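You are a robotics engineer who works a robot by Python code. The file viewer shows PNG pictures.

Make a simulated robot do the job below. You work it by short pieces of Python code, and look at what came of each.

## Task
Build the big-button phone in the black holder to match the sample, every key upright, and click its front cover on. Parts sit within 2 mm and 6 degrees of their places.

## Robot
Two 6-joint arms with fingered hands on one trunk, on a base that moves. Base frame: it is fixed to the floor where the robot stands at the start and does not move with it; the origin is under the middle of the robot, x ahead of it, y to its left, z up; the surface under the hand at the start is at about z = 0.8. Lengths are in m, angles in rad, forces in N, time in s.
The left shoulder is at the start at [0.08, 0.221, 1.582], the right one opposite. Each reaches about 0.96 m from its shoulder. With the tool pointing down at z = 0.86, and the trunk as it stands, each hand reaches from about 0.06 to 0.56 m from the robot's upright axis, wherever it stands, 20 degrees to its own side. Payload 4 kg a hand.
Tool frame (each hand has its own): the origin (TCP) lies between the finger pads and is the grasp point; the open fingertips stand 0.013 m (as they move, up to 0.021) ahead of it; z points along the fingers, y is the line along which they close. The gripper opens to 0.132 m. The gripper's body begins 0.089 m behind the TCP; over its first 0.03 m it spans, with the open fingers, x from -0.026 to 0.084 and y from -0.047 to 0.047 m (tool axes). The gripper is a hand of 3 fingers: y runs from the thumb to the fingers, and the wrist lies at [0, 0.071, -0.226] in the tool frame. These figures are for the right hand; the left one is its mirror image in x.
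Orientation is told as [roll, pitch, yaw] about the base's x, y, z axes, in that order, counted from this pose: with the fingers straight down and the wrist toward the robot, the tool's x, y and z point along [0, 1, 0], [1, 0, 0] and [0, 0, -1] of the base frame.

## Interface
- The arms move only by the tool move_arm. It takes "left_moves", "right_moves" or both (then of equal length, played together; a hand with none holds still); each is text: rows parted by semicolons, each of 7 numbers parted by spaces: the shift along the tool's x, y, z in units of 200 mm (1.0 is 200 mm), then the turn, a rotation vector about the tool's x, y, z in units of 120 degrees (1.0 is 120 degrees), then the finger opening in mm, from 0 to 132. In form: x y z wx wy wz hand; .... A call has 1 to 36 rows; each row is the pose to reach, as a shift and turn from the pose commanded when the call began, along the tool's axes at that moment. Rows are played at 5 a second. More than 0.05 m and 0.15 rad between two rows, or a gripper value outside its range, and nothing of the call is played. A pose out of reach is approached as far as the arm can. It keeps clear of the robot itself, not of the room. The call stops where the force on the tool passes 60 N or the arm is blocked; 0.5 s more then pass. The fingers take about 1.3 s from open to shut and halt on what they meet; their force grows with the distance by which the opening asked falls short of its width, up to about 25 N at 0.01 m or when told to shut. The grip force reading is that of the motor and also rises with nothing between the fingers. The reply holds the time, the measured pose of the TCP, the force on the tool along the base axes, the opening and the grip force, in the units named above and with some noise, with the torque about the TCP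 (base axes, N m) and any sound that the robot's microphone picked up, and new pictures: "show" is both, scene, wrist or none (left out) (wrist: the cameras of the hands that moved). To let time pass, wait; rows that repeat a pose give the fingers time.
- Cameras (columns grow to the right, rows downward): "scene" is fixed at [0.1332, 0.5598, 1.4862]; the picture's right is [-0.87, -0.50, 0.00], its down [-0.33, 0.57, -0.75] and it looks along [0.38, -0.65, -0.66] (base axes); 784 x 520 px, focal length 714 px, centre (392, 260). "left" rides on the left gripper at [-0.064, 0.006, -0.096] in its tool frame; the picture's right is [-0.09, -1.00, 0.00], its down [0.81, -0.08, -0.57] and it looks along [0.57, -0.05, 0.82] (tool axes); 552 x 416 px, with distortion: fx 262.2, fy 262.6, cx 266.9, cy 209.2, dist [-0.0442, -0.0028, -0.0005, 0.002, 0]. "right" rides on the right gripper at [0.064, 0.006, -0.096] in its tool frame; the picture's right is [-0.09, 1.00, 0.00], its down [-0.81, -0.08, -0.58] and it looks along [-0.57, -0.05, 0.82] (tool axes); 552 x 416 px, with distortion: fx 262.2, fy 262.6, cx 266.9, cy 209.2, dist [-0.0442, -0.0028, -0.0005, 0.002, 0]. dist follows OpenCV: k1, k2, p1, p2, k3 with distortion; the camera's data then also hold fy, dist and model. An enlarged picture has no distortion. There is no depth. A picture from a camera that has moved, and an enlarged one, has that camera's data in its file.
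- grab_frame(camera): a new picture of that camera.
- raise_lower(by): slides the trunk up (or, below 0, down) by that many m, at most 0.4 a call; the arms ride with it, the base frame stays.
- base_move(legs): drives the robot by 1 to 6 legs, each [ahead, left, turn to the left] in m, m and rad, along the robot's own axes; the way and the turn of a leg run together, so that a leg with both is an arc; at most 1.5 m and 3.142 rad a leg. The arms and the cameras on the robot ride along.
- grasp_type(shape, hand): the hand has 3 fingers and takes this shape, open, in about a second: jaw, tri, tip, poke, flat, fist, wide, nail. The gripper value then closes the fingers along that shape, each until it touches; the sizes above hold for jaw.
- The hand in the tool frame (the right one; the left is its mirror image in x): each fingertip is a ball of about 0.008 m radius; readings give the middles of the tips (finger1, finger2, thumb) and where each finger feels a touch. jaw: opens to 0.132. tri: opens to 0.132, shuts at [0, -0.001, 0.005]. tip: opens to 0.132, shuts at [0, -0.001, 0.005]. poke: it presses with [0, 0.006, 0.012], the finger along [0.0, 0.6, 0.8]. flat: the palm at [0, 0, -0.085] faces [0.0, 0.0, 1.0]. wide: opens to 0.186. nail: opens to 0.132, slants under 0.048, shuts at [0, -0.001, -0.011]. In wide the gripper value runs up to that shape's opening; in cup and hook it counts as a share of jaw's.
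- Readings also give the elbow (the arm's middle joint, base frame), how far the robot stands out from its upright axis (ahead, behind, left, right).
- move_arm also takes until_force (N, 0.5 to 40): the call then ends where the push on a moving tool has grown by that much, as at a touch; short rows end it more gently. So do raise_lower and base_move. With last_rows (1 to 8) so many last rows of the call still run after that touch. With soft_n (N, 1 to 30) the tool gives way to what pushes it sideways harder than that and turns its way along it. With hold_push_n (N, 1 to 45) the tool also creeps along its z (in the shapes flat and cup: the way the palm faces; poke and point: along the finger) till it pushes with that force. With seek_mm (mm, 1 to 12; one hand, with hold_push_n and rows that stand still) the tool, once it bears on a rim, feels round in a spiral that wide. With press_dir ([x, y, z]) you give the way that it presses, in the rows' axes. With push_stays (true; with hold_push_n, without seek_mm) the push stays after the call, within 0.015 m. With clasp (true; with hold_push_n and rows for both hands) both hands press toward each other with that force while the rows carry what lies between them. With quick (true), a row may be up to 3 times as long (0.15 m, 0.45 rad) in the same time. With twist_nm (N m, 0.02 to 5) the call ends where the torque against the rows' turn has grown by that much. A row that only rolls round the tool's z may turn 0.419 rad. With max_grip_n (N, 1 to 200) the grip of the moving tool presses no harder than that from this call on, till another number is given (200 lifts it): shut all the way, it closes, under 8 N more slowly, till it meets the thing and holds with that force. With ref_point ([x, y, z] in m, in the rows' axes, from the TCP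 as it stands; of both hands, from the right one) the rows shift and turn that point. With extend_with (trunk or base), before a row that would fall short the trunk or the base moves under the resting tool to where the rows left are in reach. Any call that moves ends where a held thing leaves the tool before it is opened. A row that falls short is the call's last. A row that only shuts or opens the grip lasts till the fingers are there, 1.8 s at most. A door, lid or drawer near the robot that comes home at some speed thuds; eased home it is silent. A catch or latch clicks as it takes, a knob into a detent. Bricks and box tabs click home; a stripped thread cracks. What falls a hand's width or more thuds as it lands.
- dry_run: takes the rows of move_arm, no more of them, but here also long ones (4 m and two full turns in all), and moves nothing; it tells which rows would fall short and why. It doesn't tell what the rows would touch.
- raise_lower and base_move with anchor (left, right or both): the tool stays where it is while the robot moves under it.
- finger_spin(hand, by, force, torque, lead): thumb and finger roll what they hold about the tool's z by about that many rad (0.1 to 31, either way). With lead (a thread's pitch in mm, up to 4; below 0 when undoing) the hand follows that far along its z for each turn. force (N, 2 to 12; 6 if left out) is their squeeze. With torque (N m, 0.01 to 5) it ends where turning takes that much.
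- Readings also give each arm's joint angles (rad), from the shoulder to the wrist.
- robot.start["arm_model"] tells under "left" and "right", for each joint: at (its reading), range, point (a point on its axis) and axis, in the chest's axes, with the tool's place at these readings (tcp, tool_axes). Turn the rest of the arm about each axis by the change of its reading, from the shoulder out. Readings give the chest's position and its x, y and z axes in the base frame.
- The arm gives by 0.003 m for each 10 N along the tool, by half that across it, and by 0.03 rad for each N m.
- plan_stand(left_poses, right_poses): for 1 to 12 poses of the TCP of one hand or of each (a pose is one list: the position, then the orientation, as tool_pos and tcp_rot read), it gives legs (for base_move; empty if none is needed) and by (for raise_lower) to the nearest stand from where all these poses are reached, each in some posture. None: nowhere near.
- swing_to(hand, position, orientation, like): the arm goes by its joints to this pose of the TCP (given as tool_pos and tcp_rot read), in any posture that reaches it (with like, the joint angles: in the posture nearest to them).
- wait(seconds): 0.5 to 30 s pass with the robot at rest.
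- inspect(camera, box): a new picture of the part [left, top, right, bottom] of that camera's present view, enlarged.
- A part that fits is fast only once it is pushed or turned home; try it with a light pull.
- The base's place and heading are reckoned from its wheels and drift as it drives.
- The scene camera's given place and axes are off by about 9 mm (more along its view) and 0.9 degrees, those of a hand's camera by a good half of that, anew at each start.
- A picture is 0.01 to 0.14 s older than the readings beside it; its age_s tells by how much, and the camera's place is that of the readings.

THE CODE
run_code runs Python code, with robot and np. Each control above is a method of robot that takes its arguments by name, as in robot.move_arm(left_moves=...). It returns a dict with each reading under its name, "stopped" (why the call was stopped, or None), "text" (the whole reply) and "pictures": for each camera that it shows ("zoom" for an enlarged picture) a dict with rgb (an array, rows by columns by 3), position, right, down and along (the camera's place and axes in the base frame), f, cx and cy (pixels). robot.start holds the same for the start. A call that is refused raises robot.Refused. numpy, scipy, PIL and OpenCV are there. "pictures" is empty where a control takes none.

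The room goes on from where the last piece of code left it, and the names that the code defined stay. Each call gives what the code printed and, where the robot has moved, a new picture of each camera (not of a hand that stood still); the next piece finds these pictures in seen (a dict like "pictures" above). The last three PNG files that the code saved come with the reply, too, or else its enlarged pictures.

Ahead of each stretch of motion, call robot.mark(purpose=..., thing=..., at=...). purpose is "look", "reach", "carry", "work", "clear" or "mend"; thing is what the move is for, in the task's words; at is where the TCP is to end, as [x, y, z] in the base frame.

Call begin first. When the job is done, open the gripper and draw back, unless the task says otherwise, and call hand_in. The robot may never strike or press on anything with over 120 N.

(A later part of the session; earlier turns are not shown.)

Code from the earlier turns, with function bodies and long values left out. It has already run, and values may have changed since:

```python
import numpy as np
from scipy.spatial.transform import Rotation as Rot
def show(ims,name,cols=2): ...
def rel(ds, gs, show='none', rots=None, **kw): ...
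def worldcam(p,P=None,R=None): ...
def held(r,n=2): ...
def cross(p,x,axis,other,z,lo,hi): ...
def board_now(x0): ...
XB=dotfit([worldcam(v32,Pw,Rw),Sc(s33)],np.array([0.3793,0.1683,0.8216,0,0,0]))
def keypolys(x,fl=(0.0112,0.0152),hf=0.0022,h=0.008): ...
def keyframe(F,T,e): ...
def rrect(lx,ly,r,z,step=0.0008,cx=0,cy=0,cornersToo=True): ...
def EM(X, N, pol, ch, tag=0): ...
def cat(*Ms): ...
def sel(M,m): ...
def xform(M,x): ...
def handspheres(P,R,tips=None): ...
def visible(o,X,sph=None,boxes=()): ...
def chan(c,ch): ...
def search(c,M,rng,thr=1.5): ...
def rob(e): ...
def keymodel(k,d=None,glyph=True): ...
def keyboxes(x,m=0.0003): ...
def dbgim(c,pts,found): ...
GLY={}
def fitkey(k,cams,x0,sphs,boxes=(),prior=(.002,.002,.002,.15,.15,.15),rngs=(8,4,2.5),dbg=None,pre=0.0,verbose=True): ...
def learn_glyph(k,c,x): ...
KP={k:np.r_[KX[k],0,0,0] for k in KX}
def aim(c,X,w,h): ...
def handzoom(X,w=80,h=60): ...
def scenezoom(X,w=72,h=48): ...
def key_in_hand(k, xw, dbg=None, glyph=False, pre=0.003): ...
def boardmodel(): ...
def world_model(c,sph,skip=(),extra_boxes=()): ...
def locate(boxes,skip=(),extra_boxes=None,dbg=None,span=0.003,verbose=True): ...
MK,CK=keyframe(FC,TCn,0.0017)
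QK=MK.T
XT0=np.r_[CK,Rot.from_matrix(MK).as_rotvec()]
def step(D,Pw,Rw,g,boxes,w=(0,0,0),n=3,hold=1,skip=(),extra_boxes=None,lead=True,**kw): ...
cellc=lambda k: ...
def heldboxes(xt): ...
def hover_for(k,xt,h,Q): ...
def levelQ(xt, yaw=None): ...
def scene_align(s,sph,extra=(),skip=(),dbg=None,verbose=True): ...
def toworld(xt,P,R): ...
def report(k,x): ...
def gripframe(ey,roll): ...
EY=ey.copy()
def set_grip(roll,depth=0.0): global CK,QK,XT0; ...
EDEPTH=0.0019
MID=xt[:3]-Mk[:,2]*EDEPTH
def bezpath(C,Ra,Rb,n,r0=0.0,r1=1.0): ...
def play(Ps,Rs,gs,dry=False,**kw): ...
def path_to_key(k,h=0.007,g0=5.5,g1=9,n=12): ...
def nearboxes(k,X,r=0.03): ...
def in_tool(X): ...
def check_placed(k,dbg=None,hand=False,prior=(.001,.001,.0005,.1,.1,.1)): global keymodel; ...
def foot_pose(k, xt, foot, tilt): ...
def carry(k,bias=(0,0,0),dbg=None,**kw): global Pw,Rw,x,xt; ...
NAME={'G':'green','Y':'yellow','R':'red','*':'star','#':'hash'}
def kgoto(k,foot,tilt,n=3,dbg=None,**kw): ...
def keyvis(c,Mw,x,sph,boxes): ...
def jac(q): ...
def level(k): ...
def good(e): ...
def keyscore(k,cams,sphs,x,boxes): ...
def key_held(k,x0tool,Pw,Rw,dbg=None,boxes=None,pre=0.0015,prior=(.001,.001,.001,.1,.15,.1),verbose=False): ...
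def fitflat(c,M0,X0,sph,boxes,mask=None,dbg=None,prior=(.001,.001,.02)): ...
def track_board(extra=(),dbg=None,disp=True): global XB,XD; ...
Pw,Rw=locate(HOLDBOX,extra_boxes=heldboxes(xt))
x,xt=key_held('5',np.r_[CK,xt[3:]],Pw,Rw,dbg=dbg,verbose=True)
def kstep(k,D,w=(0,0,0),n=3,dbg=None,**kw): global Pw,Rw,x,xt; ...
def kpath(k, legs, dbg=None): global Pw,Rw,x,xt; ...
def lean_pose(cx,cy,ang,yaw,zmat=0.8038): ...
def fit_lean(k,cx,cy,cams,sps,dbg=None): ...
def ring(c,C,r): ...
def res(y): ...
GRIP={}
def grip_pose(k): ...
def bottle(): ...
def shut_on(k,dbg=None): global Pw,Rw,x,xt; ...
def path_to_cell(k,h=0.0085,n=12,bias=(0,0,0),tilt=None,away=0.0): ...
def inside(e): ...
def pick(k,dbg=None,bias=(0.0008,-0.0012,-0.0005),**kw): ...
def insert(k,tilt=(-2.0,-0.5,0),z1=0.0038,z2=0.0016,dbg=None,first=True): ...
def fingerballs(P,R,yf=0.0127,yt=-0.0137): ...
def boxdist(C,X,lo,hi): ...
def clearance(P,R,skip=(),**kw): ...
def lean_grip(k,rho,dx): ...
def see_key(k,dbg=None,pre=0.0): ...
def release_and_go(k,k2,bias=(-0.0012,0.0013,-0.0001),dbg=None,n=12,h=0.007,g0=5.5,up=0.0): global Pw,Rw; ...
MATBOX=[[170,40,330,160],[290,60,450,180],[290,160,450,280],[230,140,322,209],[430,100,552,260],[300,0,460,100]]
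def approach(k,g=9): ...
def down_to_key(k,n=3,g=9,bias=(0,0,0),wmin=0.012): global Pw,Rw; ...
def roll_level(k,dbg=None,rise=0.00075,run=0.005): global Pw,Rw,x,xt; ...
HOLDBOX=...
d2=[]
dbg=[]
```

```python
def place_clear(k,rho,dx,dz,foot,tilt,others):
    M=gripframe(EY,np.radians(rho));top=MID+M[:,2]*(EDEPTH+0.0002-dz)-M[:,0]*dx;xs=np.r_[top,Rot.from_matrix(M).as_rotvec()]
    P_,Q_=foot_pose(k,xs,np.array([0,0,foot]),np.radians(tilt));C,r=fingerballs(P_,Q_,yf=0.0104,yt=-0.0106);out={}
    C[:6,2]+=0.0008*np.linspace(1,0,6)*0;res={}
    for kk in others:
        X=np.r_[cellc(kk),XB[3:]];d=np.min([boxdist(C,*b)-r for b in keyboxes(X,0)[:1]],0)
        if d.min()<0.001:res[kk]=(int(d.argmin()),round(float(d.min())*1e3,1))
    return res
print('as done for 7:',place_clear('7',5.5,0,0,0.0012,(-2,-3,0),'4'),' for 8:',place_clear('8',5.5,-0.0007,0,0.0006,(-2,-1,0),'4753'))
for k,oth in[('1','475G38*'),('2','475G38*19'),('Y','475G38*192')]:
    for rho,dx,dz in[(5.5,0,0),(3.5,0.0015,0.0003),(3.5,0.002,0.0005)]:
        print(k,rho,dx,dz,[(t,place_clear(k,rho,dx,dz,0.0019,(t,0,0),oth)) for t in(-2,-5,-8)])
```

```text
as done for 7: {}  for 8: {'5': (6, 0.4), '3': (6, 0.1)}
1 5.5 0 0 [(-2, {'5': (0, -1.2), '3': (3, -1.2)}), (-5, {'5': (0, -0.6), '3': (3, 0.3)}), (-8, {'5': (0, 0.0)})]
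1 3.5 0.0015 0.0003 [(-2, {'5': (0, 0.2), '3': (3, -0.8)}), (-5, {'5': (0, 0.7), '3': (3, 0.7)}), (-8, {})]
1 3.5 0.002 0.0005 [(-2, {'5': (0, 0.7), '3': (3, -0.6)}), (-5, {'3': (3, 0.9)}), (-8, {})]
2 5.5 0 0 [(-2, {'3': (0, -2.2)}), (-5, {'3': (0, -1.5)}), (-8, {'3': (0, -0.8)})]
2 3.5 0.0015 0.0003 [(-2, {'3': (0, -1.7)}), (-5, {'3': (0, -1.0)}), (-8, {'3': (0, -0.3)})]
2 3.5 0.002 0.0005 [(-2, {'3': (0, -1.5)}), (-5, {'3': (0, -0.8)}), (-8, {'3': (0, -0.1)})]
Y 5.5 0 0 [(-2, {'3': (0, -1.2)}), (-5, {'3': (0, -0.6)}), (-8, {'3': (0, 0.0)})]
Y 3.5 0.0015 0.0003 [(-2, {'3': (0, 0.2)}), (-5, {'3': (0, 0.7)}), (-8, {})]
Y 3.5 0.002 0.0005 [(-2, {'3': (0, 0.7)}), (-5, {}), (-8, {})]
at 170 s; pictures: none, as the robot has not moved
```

```python
def off_grip(k,rho=4.0,dx=0.0015,dz=0.0002):
    M=Rot.from_rotvec(KP[k][3:]).as_matrix();GRIP[k]=dict(Q=M@gripframe(EY,np.radians(rho)).T,d=M[:,0]*dx+M[:,2]*dz);return grip_pose(k)
print(clearance(*off_grip('1')))
dbg=[]
print(release_and_go('*','1',dbg=dbg,n=10))
if dbg:show(dbg,'a.png',2)
```

```text
{'mat': (6.3, 8.5, 12.2), 'ped': (4.0, 7.4, 10.0), '1': (2.1, 10.3, 2.1)}
every row is in reach
t 170.3 stop None pos [0.3595, 0.1849, 0.8256] rot [0.162, 0.096, -1.435] F [0.0, 0.9, 0.4] w 0.0044 gf 0.1 q [-0.478, -0.204, 0.0, 1.548, -0.723, -1.716, -0.873] chest 1.53
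t 173.4 stop None pos [0.4387, 0.069, 0.8171] rot [0.098, 0.141, -1.426] F [-0.5, 0.5, -0.3] w 0.0093 gf 0.1 q [-0.632, 0.218, 0.0, 1.04, -0.644, -1.813, -0.738] chest 1.5299
  board moved [ 0.16  0.15 -1.12] n 341 inl 1.00
  display moved [ 0.02  0.11 -2.34] n 88 inl 1.00
  loc n [108, 63, 27, 90, 655, 55] inl 0.77 d [-1.42 -0.45  0.81] [ 1.1 -1.4 -1.8] sd [0.01 0.01 0.02]
  err [ 0.12 -1.3   0.32] [-2.4 -9.7  1.1]
  placed 7 inl 0.87 top - seat [ 0.07  0.06 -0.12] deg [0.1 0.2 0.3]
  placed 8 inl 0.79 top - seat [-0.23  0.06 -0.18] deg [0.2 0.2 0.3]
  placed * inl 0.99 top - seat [ 0.19  0.12 -0.13] deg [0.4 0.1 0.1]
  key 1 n [90, 96] inl 0.62 pos [0.4302 0.0694 0.8146] deg [-0.2 -1.  -0.1] sd [0.01 0.01 0.02] [0.2 0.1 0.1]
  glyph pts 50
True
at 173 s; pictures: scene, left, tmp.png, a.png
```

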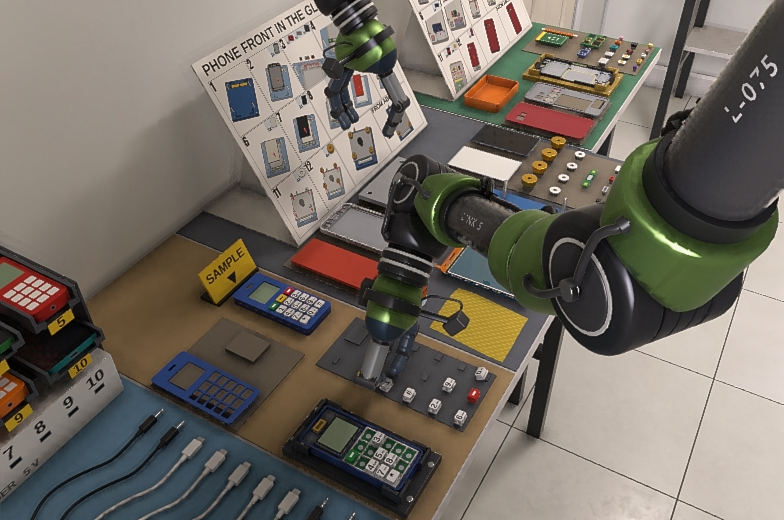

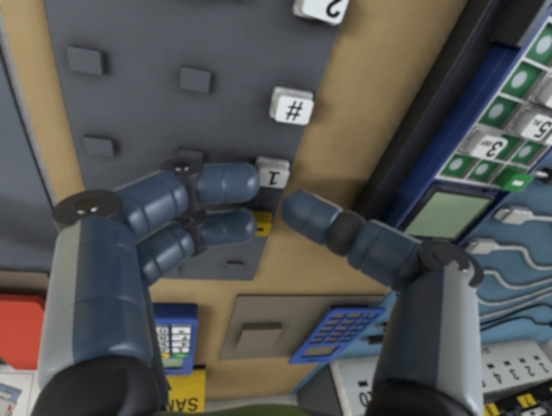

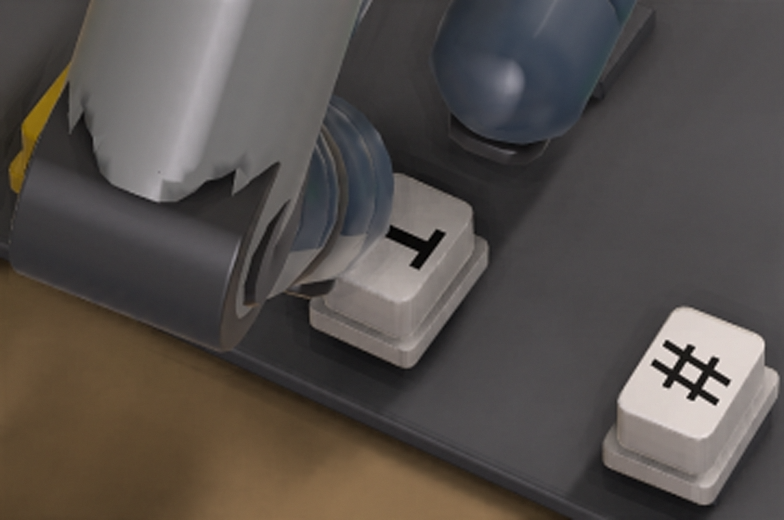

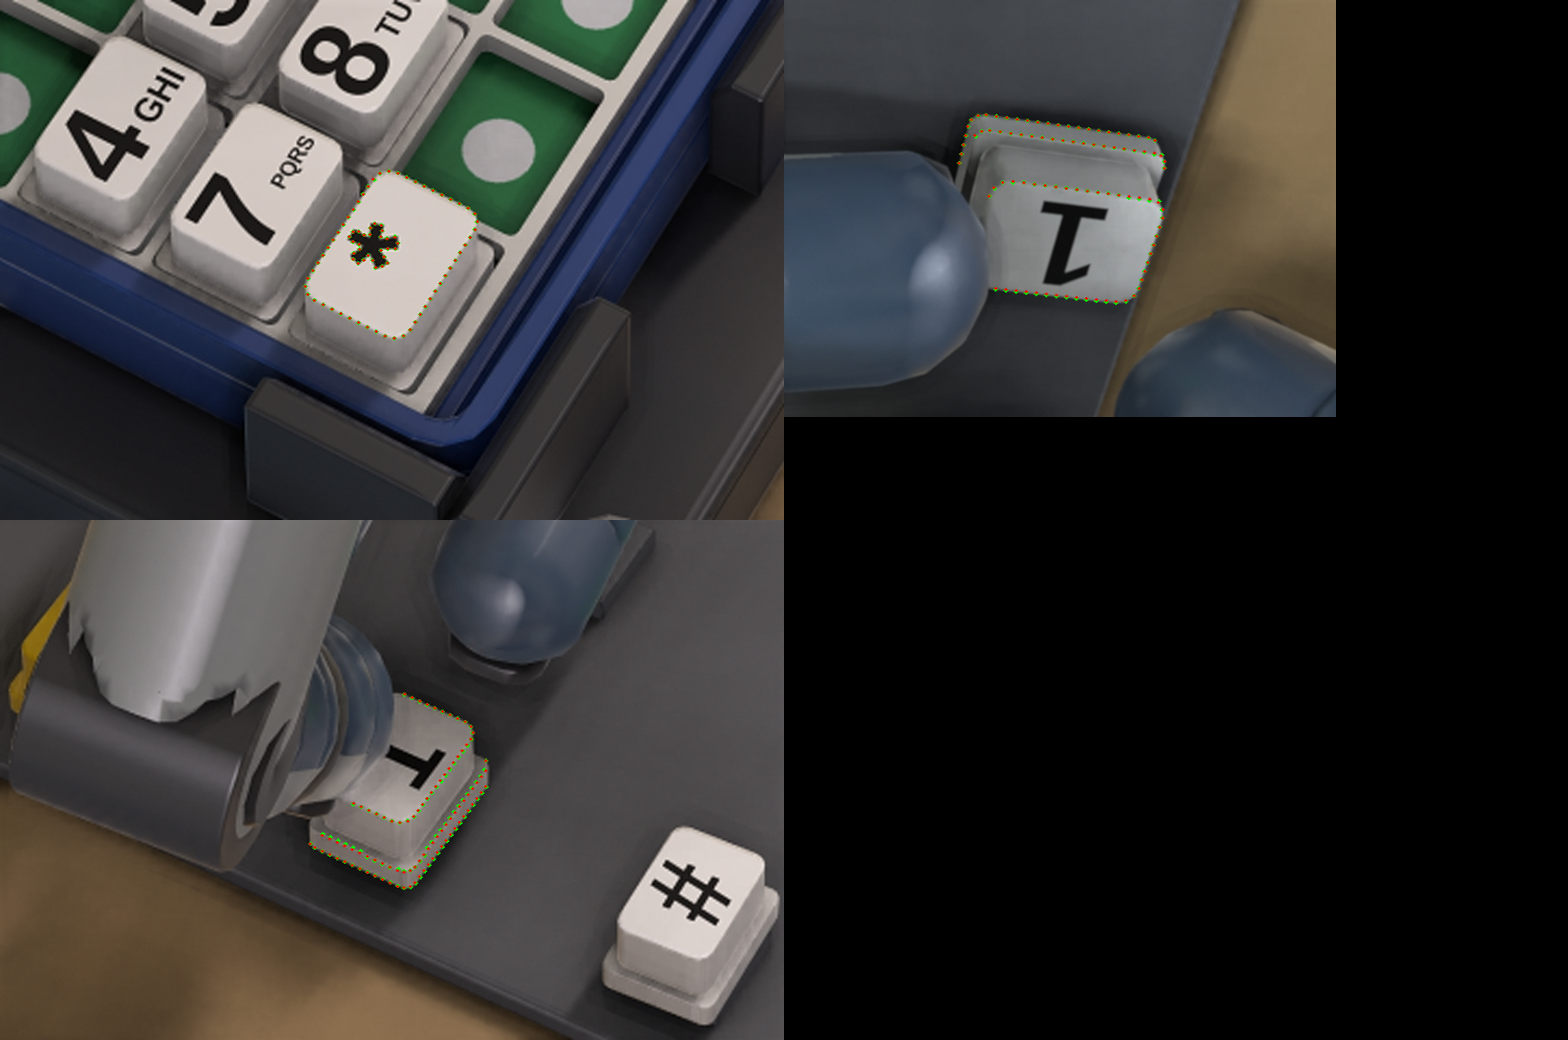

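```python
level('1');off_grip('1');dbg=[]
def good(e):return abs(e[0])<0.0012 and abs(e[1])<0.0013 and -0.0007<e[2]<0.0007
HOLDBOX=[[170,40,330,160],[170,215,330,335],[200,120,320,210],[130,130,250,220],[270,80,430,200],[0,60,160,180]]
if approach('1') and shut_on('1',dbg):
    print(carry('1',bias=(0.0012,-0.001,-0.0002),dbg=dbg,n=10,h=0.0100,tilt=np.radians([-5,0,0])))
if dbg:show(dbg,'a.png',2)
```

```text
t 174.2 stop None pos [0.4387, 0.0692, 0.8106] rot [0.098, 0.141, -1.426] F [0.6, 0.4, 0.6] w 0.0093 gf 0.1 q [-0.63, 0.229, 0.0, 1.005, -0.642, -1.792, -0.724] chest 1.5299
  tips [[-0.0126, 0.0129, -0.0108], [0.0123, 0.0131, -0.0106], [-0.0007, -0.0145, -0.0111]] touch None []
  loc n [111, 54, 15, 136, 581, 55] inl 0.72 d [-0.92  0.14  0.69] [ 2.3 -0.9 -1.4] sd [0.01 0.01 0.02]
  asked [ 0.88  0.01 -7.12] [0. 0. 0.] got [ 0.5   0.79 -6.61] [1.1 0.5 0.3]
  hand - grip pose [-0.54  0.78  0.6 ] [-0.1 -0.5  0.1]
t 175.2 stop None pos [0.4388, 0.0693, 0.8107] rot [0.098, 0.141, -1.426] F [-0.2, -0.4, -0.2] w 0.0014 gf 2.5 q [-0.63, 0.227, 0.0, 1.005, -0.642, -1.792, -0.724] chest 1.5299
  tips [[-0.0125, 0.0114, -0.0093], [0.0118, 0.0073, -0.0112], [0.0, -0.0108, -0.0104]] touch [[-0.0071, 0.0064, -0.0027], None, [-0.0053, -0.0082, -0.0014]] []
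  loc n [114, 54, 15, 577, 56] inl 0.75 d [-0.89  0.07  0.59] [ 3.3 -1.2 -1.3] sd [0.01 0.02 0.04]
  key 1 n [120, 114] inl 0.77 pos [0.43   0.0694 0.8149] deg [ 3.2 -1.   2.5] sd [0.01 0.01 0.02] [0.2 0.1 0.1]
  in tool [-7.48 -1.64 -4.16]
  held True ok True
every row is in reach
t 178.2 stop None pos [0.4017, 0.1854, 0.834] rot [0.062, 0.059, -1.43] F [-0.7, -0.2, 0.4] w 0.0009 gf 2.9 q [-0.361, -0.08, 0.0, 1.473, -0.684, -1.724, -1.037] chest 1.5309
  held True [[-0.0067, 0.006, -0.0025], None, [-0.0042, -0.0082, -0.0011]]
  loc n [757, 3, 415, 140, 251, 131] inl 0.84 d [-1.6   0.92  0.46] [-1.4 -2.  -0.2] sd [0.01 0.01 0.02]
  err [-1.17  1.35 -0.98] [-2.2  4.9  2.7]
  key 1 n [117, 102] inl 0.62 pos [0.3924 0.1867 0.8381] deg [-3.   2.2  2.4] sd [0.01 0.01 0.02] [0.2 0.1 0.1]
  in tool [-7.33 -1.62 -4.03]
  foot - cell [-0.06  0.17  8.71] deg [-2.9  2.1  2.4]
True
at 178 s; pictures: scene, left, tmp.png, a.png
```

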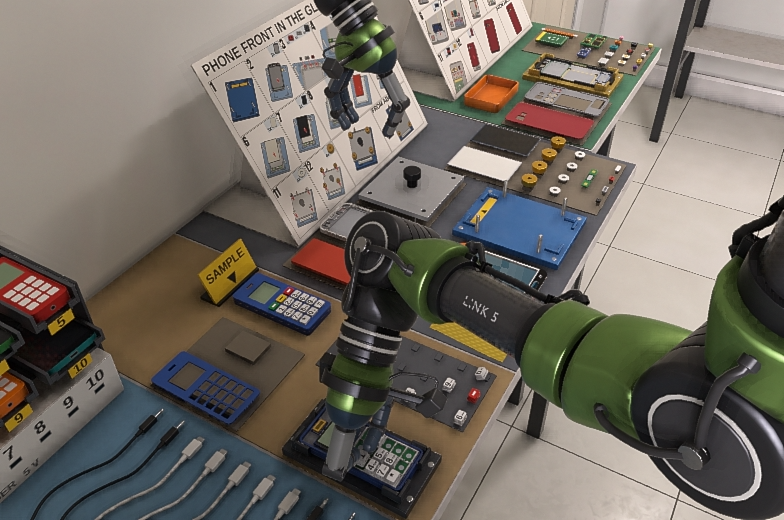

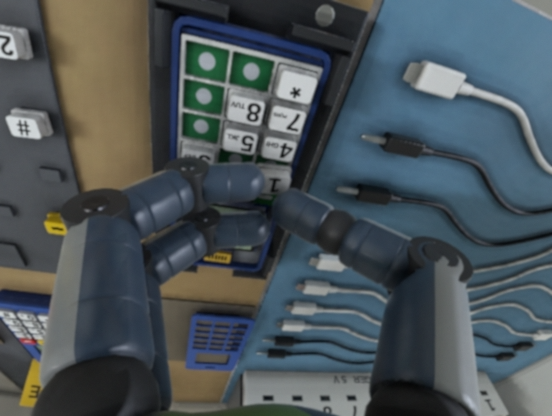

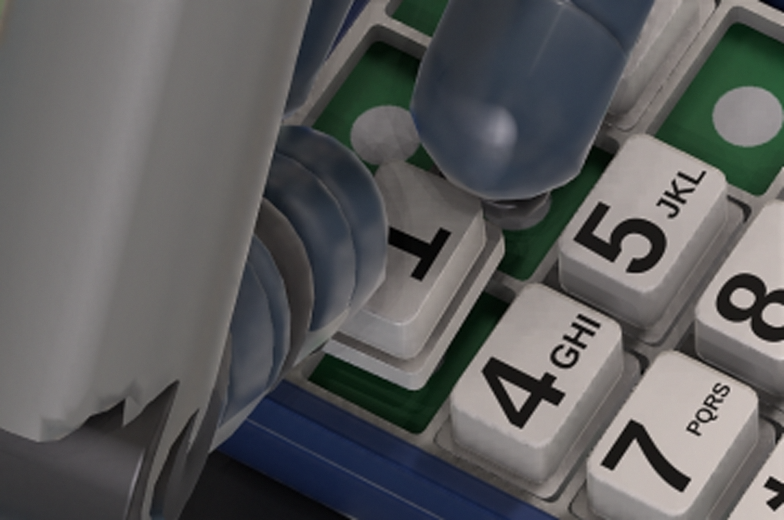

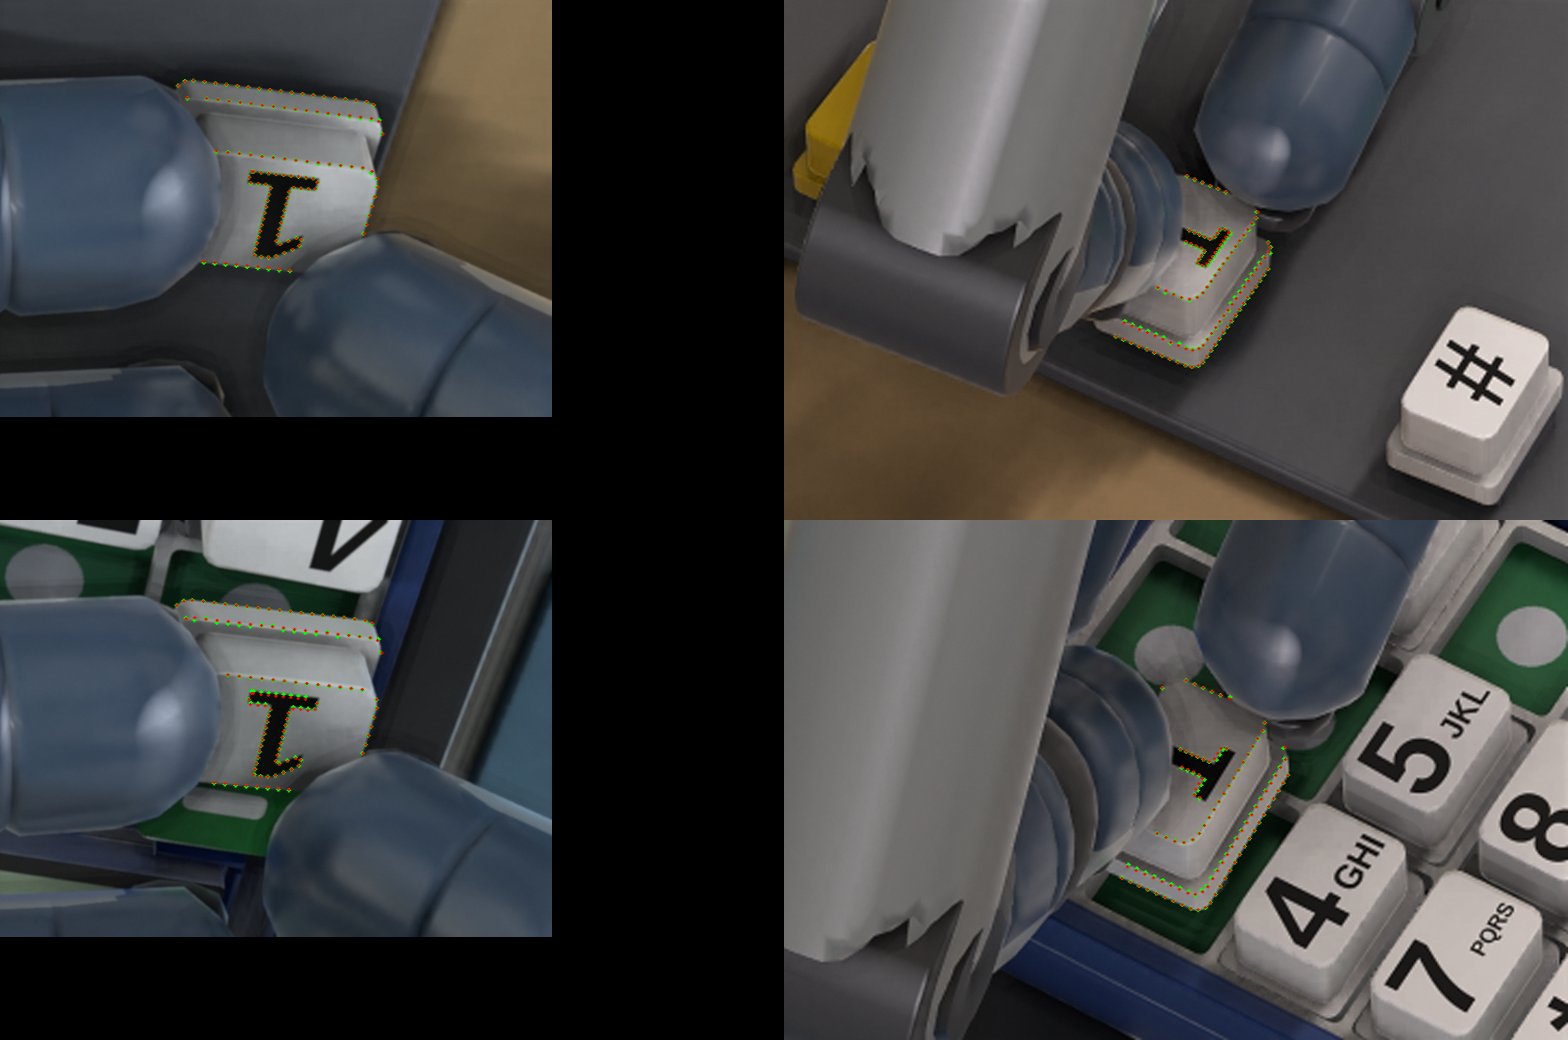

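```python
dbg=[];print(insert('1',tilt=(-4.6,0.5,0),dbg=dbg,z1=0.0042,z2=0.0017))
print(clearance(Pw,Rw,yf=0.0104,yt=-0.0106))
if dbg:show(dbg,'a.png',2)
```

```text
t 179.3 stop None pos [0.4029, 0.185, 0.8304] rot [0.088, 0.021, -1.473] F [-0.1, -0.1, 0.5] w 0.0009 gf 2.8 q [-0.353, -0.106, 0.0, 1.496, -0.675, -1.656, -1.054] chest 1.5309
  tips [[-0.0125, 0.0114, -0.0093], [0.0119, 0.006, -0.0127], [0.0, -0.0108, -0.0104]] touch [[-0.0065, 0.0056, -0.0022], None, [-0.0055, -0.0082, -0.0006]] []
  board moved [-0.05  0.    0.82] n 201 inl 1.00
  loc n [715, 10, 408, 110, 259, 149] inl 0.84 d [-2.03 -0.09  0.24] [0.7 1.8 0.2] sd [0.01 0.   0.02]
  asked [-0.08 -0.64 -4.27] got [ 0.77 -1.41 -3.82]
  by the old grip:  foot - cell [ 0.89 -1.04  4.68] deg [-4.7  0.7 -0.2]
  key 1 n [121, 106] inl 0.71 pos [0.3929 0.1857 0.8341] deg [-4.9 -0.9 -0.1] sd [0.01 0.01 0.02] [0.2 0.1 0.1]
  in tool [-7.51 -1.64 -4.11]
  foot - cell [ 0.95 -1.05  4.75] deg [-4.8 -1.  -0.1]
  corners z [5.3 4.  5.5 4.2]
t 180.3 stop None pos [0.4014, 0.1852, 0.8252] rot [0.088, 0.021, -1.473] F [0.2, 0.4, 0.5] w 0.0009 gf 3.1 q [-0.351, -0.106, 0.0, 1.484, -0.674, -1.646, -1.049] chest 1.5309
  tips [[-0.0125, 0.0114, -0.0093], [0.0119, 0.006, -0.0127], [0.0, -0.0108, -0.0104]] touch [[-0.0068, 0.0047, -0.0031], None, [-0.0054, -0.0082, -0.001]] []
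  board moved [-0.16  0.06 -0.39] n 192 inl 1.00
  loc n [623, 21, 390, 99, 249, 150] inl 0.79 d [-1.47  0.77  1.55] [-0.2  1.7 -0.4] sd [0.01 0.   0.02]
  asked [-0.81  1.19 -3.15] got [-0.94  1.05 -3.89]
  by the old grip:  foot - cell [ 0.16 -0.05  0.85] deg [-4.8 -1.  -0.2]
  key 1 n [82, 71] inl 0.83 pos [0.392  0.1872 0.8304] deg [-7.6 -2.2 -0.3] sd [0.01 0.01 0.02] [0.2 0.2 0.2]
  in tool [-7.46 -2.05 -4.22]
  foot - cell [ 0.34 -0.01  1.02] deg [-7.5 -2.3 -0.3]
  corners z [ 1.8 -0.2  2.3  0.2]
True
{'ribs': (3.7, 5.7, 6.1), '4': (1.4, 21.5, 8.9), '5': (-0.1, 21.5, 18.1), 'G': (6.8, 1.3, 1.8), '3': (0.9, 11.8, 30.2)}
at 180 s; pictures: scene, left, tmp.png, a.png
```

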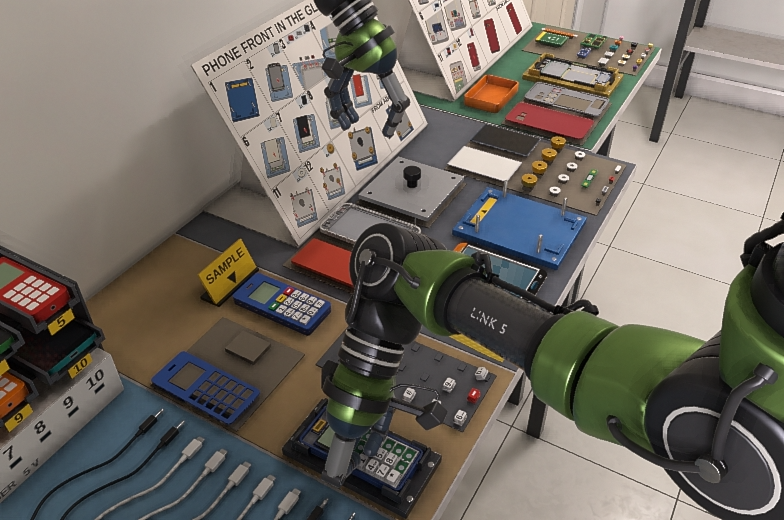

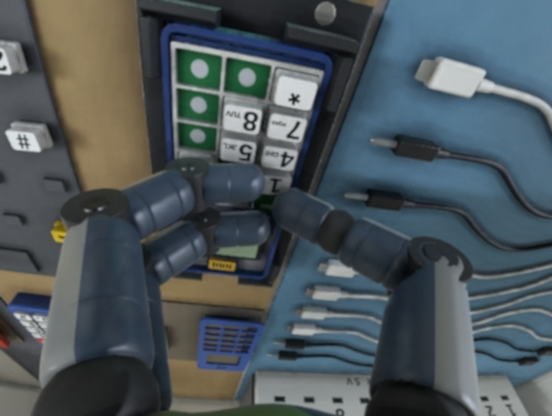

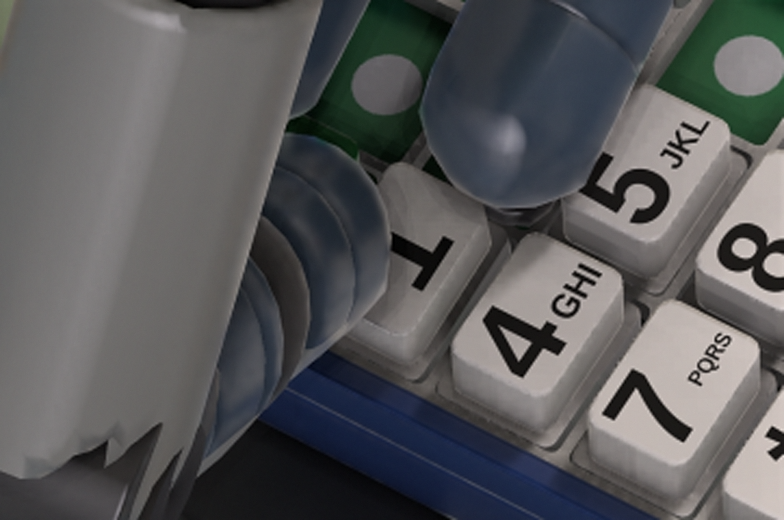

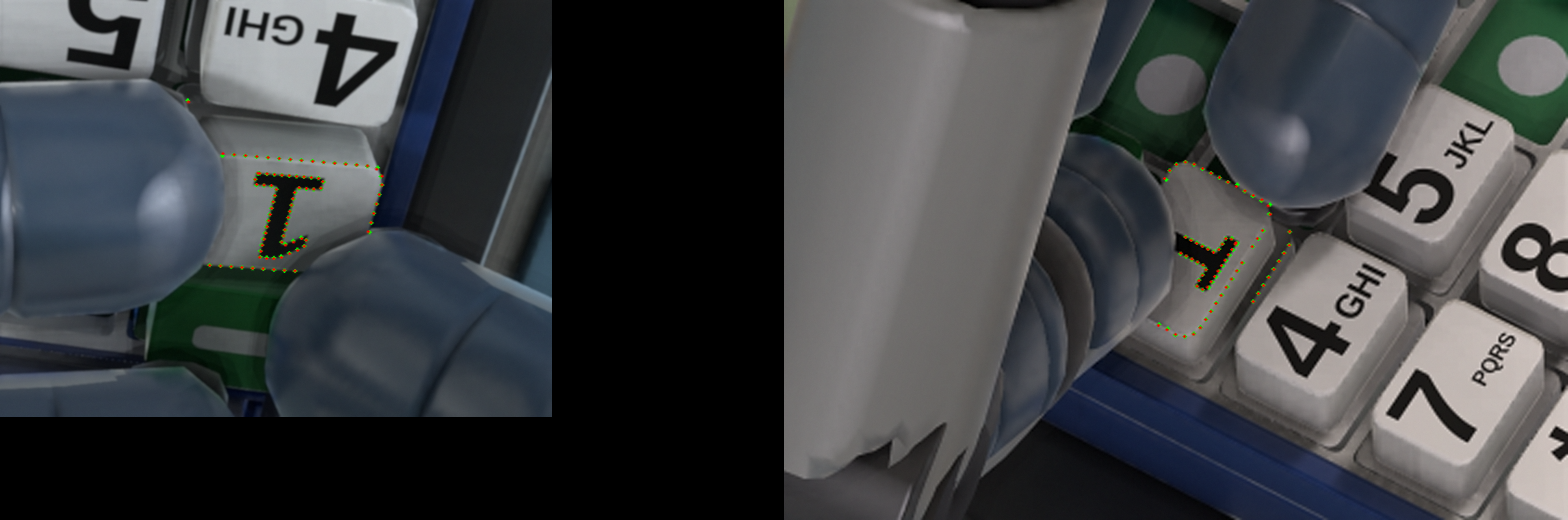

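```python
dbg=[]
print(release_and_go('1','9',dbg=dbg,n=11))
if dbg:show(dbg,'a.png',2)
```

```text
every row is in reach
t 181.5 stop None pos [0.4015, 0.1852, 0.8253] rot [0.088, 0.021, -1.473] F [-0.4, 0.2, 0.3] w 0.0056 gf 0.1 q [-0.351, -0.106, 0.0, 1.484, -0.675, -1.648, -1.049] chest 1.5309
t 184.3 stop None pos [0.3702, 0.0289, 0.8158] rot [0.12, 0.141, -1.422] F [0.8, -0.9, -0.1] w 0.0087 gf 0.0 q [-0.819, 0.129, 0.0, 1.152, -0.56, -1.923, -0.586] chest 1.5317
  board moved [ 0.07  0.04 -0.92] n 292 inl 1.00
  display moved [ 0.    0.07 -0.69] n 88 inl 1.00
  loc n [277, 220, 117, 93, 888, 18] inl 0.78 d [-1.07  1.26  1.37] [ 1.7 -1.9 -3.4] sd [0.01 0.01 0.02]
  err [ 0.47 -2.09 -0.4 ] [ 1.3 -5.5  0.3]
  placed 4 inl 0.79 top - seat [0.19 0.24 0.  ] deg [-0.6 -0.4 -0. ]
  placed 5 inl 0.78 top - seat [-0.19  0.17 -0.06] deg [-0.1 -0.5  0.5]
  placed G inl 0.76 top - seat [ 0.19  0.24 -0.09] deg [-1.4  1.  -0.7]
  placed 1 inl 0.83 top - seat [0.2  0.32 0.07] deg [-1.2 -0.4  0. ]
  key 9 n [96, 62] inl 0.81 pos [0.363  0.0318 0.8148] deg [-0.3 -0.5 -0.3] sd [0.02 0.01 0.02] [0.2 0.1 0.1]
  glyph pts 59
True
at 184 s; pictures: scene, left, tmp.png, a.png
```

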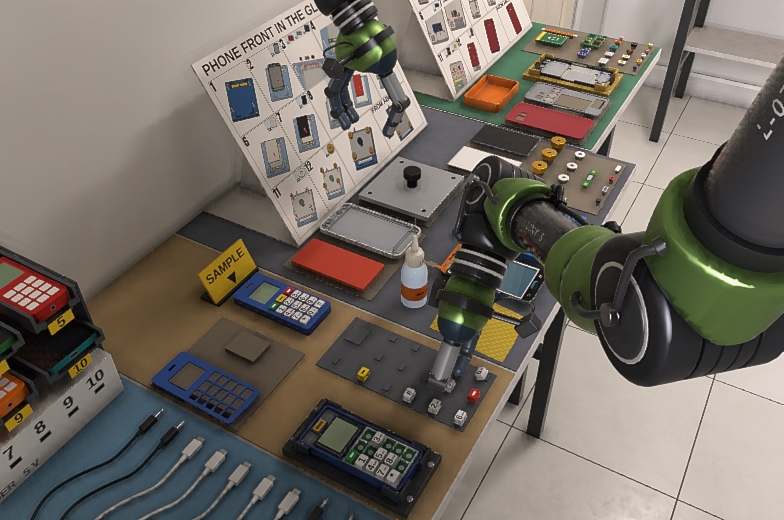

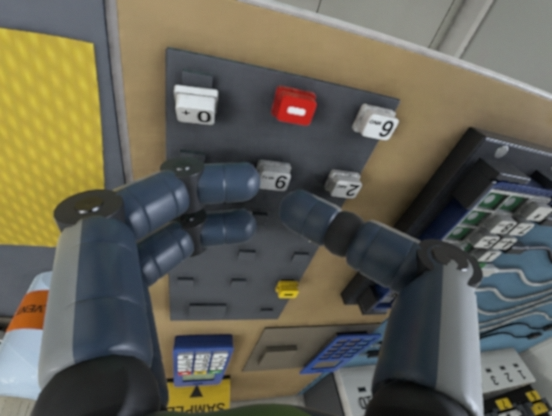

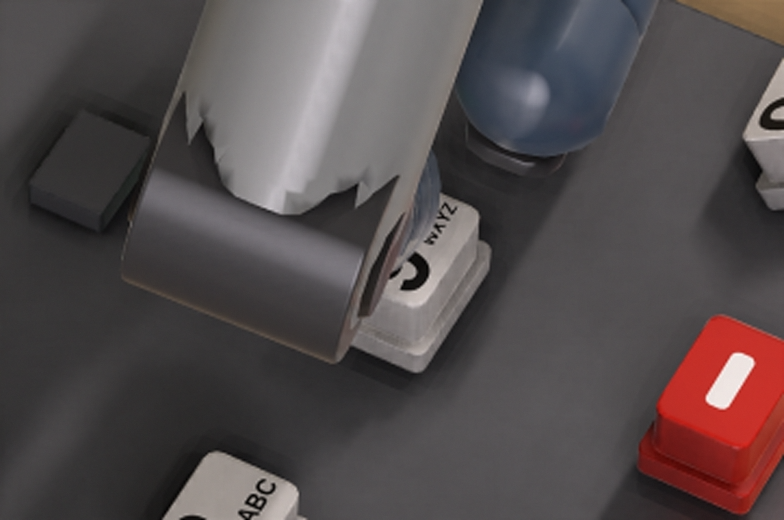

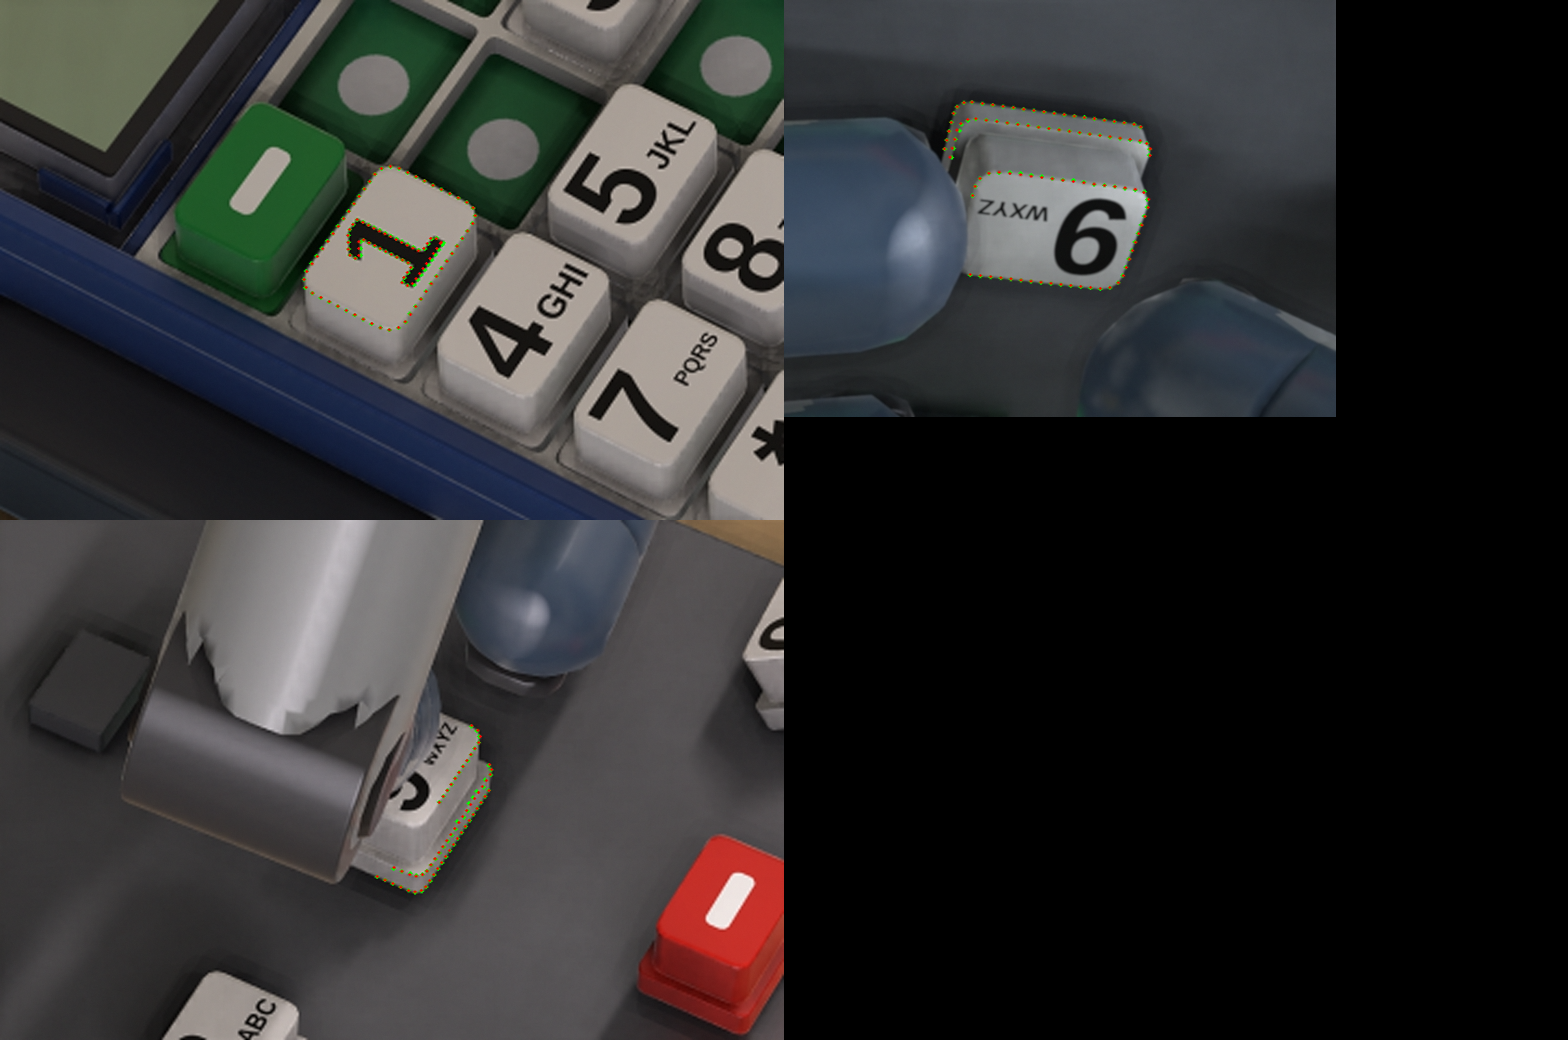

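```python
dbg=[];GLY.pop('0');sp=handspheres(Pw,Rw)
for k in '0R62':
    X=KP[k];c=worldcam(handzoom(X[:3]-[0,0,.003],92,69),Pw,Rw);s=scenezoom(X[:3]-[0,0,.003],48,32)
    y=fitkey(k,[c,s],X,sp,(),prior=(.001,.001,.001,.1,.1,.1),dbg=dbg if k=='0' else None);print(learn_glyph(k,c,y))
    if k=='0':KP[k]=y
level('9');off_grip('9',5.0,0.0008,0.0)
if approach('9') and shut_on('9'):
    print(carry('9',bias=(0.0008,-0.001,-0.0002),dbg=dbg,n=10,h=0.0100,tilt=np.radians([-3.5,-0.5,0])))
if dbg:show(dbg,'a.png',2)
```

```text
key 0 n [100, 121] inl 0.59 pos [ 0.3388 -0.0051  0.8131] deg [-0.9 33.9  2.6] sd [0.01 0.01 0.02] [0.2 0.1 0.1]
77
  key R n [116, 113] inl 0.59 pos [0.3296 0.0318 0.8147] deg [1.  0.8 0.3] sd [0.01 0.01 0.01] [0.1 0.1 0.1]
31
  key 6 n [120, 121] inl 0.63 pos [0.3296 0.0693 0.8147] deg [ 0.2 -0.3  0. ] sd [0.01 0.01 0.01] [0.1 0.1 0.1]
59
  key 2 n [117, 119] inl 0.67 pos [0.363  0.0694 0.8147] deg [0.2 0.1 0.1] sd [0.01 0.01 0.01] [0.1 0.1 0.1]
53
t 185.2 stop None pos [0.3716, 0.0313, 0.8102] rot [0.106, 0.148, -1.425] F [-0.4, 0.3, 0.3] w 0.0087 gf 0.1 q [-0.808, 0.145, 0.0, 1.114, -0.559, -1.908, -0.59] chest 1.5317
  tips [[-0.0123, 0.0128, -0.0096], [0.0116, 0.0129, -0.0106], [0.0, -0.0126, -0.0119]] touch None []
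  loc n [295, 283, 182, 139, 906, 18] inl 0.82 d [-1.09  0.73  0.71] [ 1.6 -0.7 -1.8] sd [0.01 0.01 0.02]
  asked [ 1.18  0.65 -6.46] [ 0.  14.3  0. ] got [ 1.38  1.87 -6.26] [ 4.8 15.9  0.6]
  hand - grip pose [-0.    1.05  0.3 ] [0.4 0.1 0.3]
t 185.9 stop None pos [0.3713, 0.0311, 0.8102] rot [0.109, 0.149, -1.422] F [-0.3, 0.8, 2.2] w 0.0019 gf 2.8 q [-0.81, 0.145, 0.0, 1.112, -0.557, -1.908, -0.588] chest 1.5317
  tips [[-0.012, 0.0105, -0.0099], [0.0114, 0.0075, -0.0117], [0.0003, -0.0107, -0.0106]] touch [[-0.0072, 0.0046, -0.0017], None, [-0.0047, -0.0084, -0.0012]] []
  loc n [301, 278, 179, 900, 17] inl 0.83 d [-1.    0.78  0.77] [-0.7 -0.2 -4.5] sd [0.01 0.01 0.02]
  key 9 n [115, 68] inl 0.86 pos [0.3627 0.0327 0.8148] deg [-0.3 -0.7  1.1] sd [0.02 0.01 0.02] [0.3 0.1 0.2]
  in tool [-6.97 -2.45 -4.25]
  held True ok True
every row is in reach
t 188.4 stop None pos [0.3762, 0.1525, 0.8351] rot [0.094, 0.078, -1.426] F [0.1, -0.4, -0.1] w 0.0019 gf 3.0 q [-0.508, -0.11, 0.0, 1.501, -0.667, -1.806, -0.906] chest 1.5295
  held True [[-0.0075, 0.005, -0.0023], None, [-0.0051, -0.0079, -0.0006]]
  loc n [108, 97, 254, 4, 409, 245] inl 0.85 d [-1.22  0.42  0.9 ] [-4.6  0.2 -5.2] sd [0.01 0.01 0.02]
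  err [0.78 2.1  0.41] [-8.3  0.8 -1.4]
  key 9 n [113, 89] inl 0.68 pos [0.3674 0.1535 0.8399] deg [-3.7 -0.6  1.9] sd [0.01 0.01 0.02] [0.2 0.1 0.1]
  in tool [-7.05 -1.92 -4.47]
  foot - cell [ 1.51  0.91 10.43] deg [-3.6 -0.7  1.9]
True
at 188 s; pictures: scene, left, tmp.png, a.png
```

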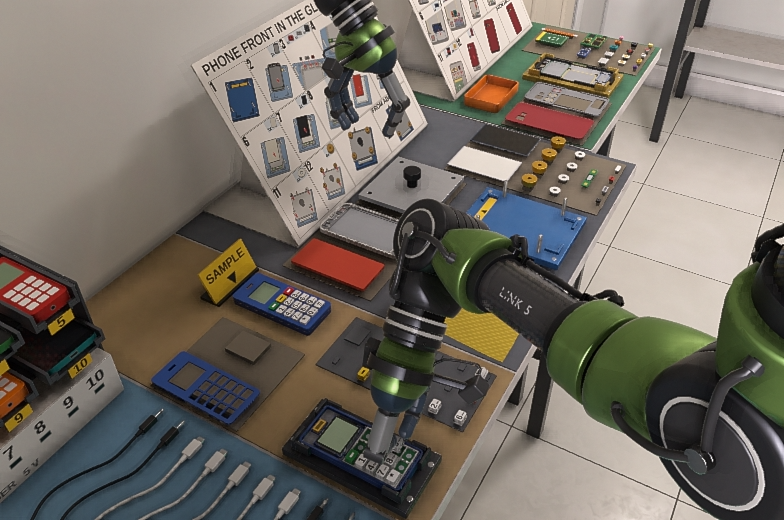

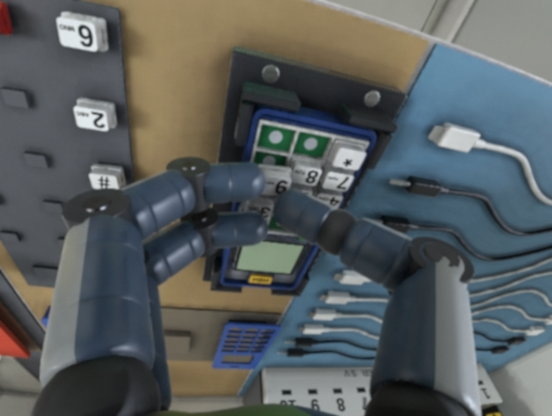

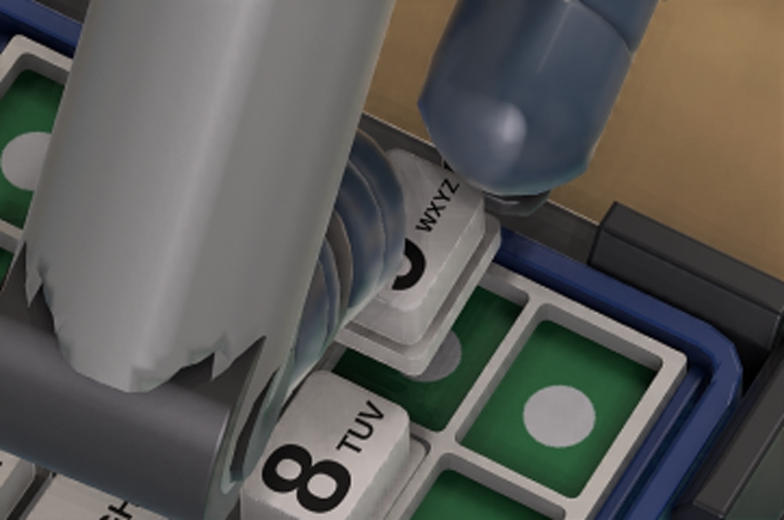

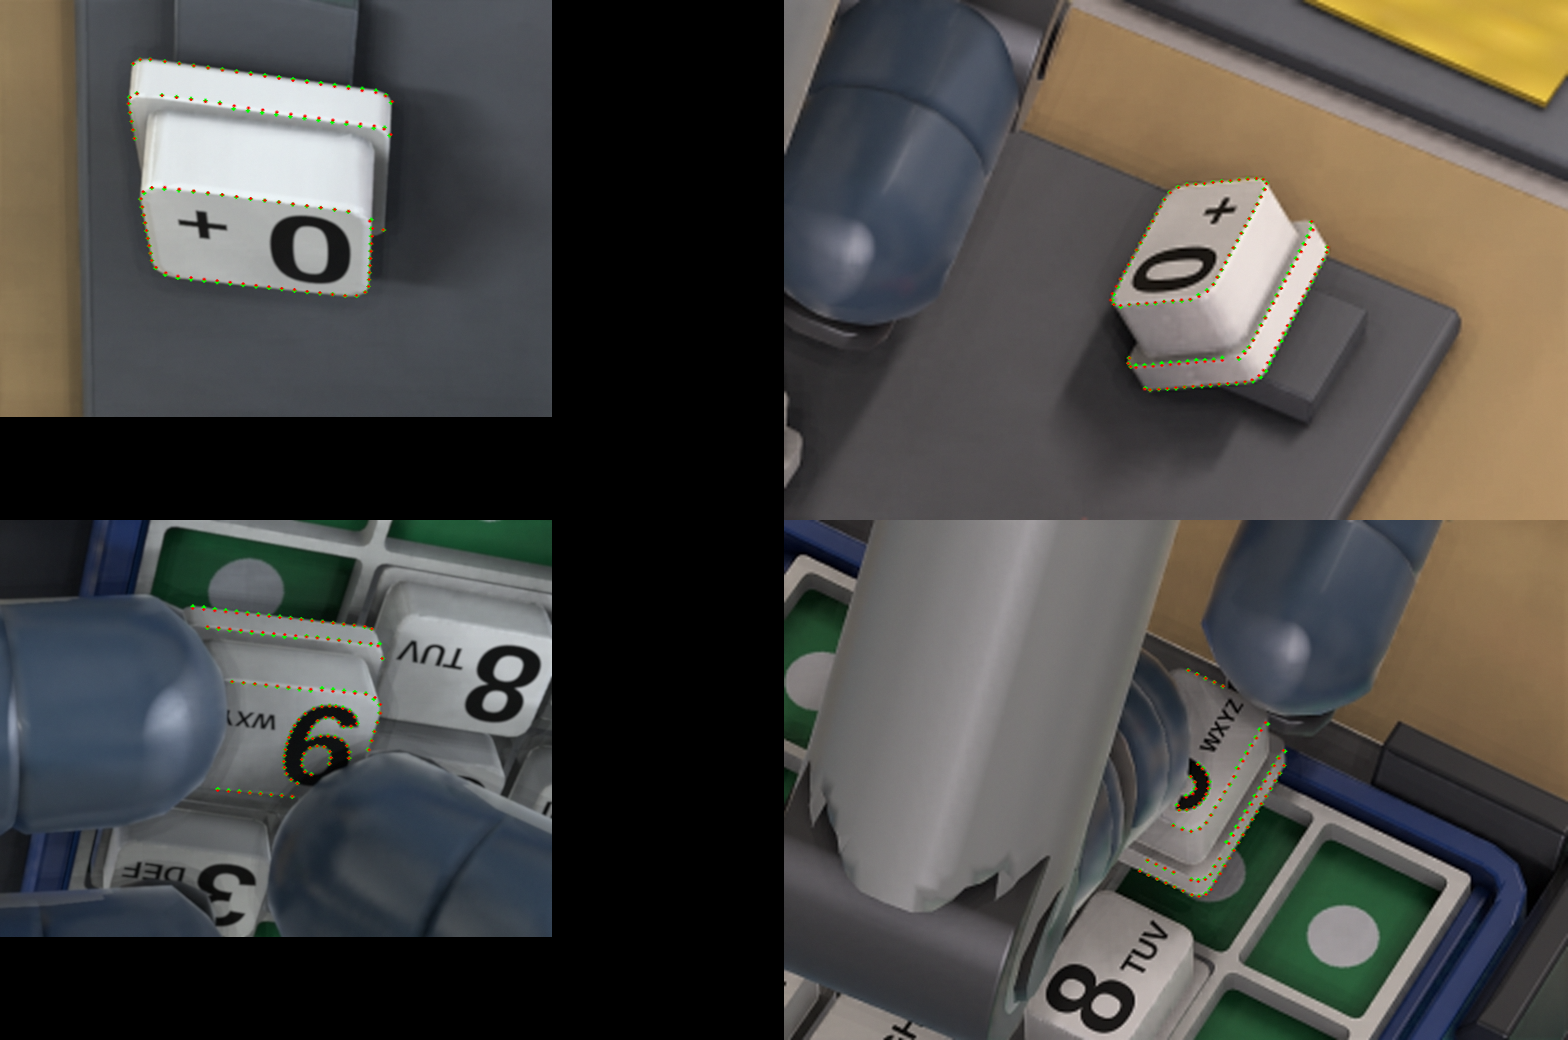

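```python
dbg=[];print(insert('9',tilt=(-3.2,-0.5,0),dbg=dbg,z1=0.0040,z2=0.0018))
if dbg:show(dbg,'a.png',2)
```

```text
t 189.4 stop None pos [0.3749, 0.1499, 0.8275] rot [0.093, 0.082, -1.46] F [-0.4, 0.0, 0.2] w 0.0019 gf 3.0 q [-0.518, -0.112, 0.0, 1.48, -0.672, -1.775, -0.911] chest 1.5295
  tips [[-0.012, 0.0105, -0.0099], [0.0114, 0.0075, -0.0117], [0.0003, -0.0107, -0.0106]] touch [[-0.0062, 0.0047, -0.0014], None, [-0.0057, -0.0079, -0.0006]] []
  board moved [-0.03 -0.    0.07] n 115 inl 1.00
  loc n [58, 203, 133, 323, 254] inl 0.83 d [-2.05  1.16  0.87] [-7.9  1.2 -5.4] sd [0.01 0.01 0.01]
  asked [-1.29 -1.32 -6.43] got [-2.13 -1.86 -7.63]
  by the old grip:  foot - cell [-0.59 -0.68  2.82] deg [-3.6 -0.5 -0.1]
  key 9 n [95, 45] inl 0.72 pos [0.3658 0.1522 0.8315] deg [-3.3 -2.8 -1.4] sd [0.02 0.01 0.03] [0.3 0.2 0.2]
  in tool [-6.65 -2.05 -3.58]
  foot - cell [ 0.19 -0.39  1.99] deg [-3.2 -2.9 -1.4]
  corners z [2.2 1.3 2.7 1.8]
False
at 189 s; pictures: scene, left, tmp.png
```

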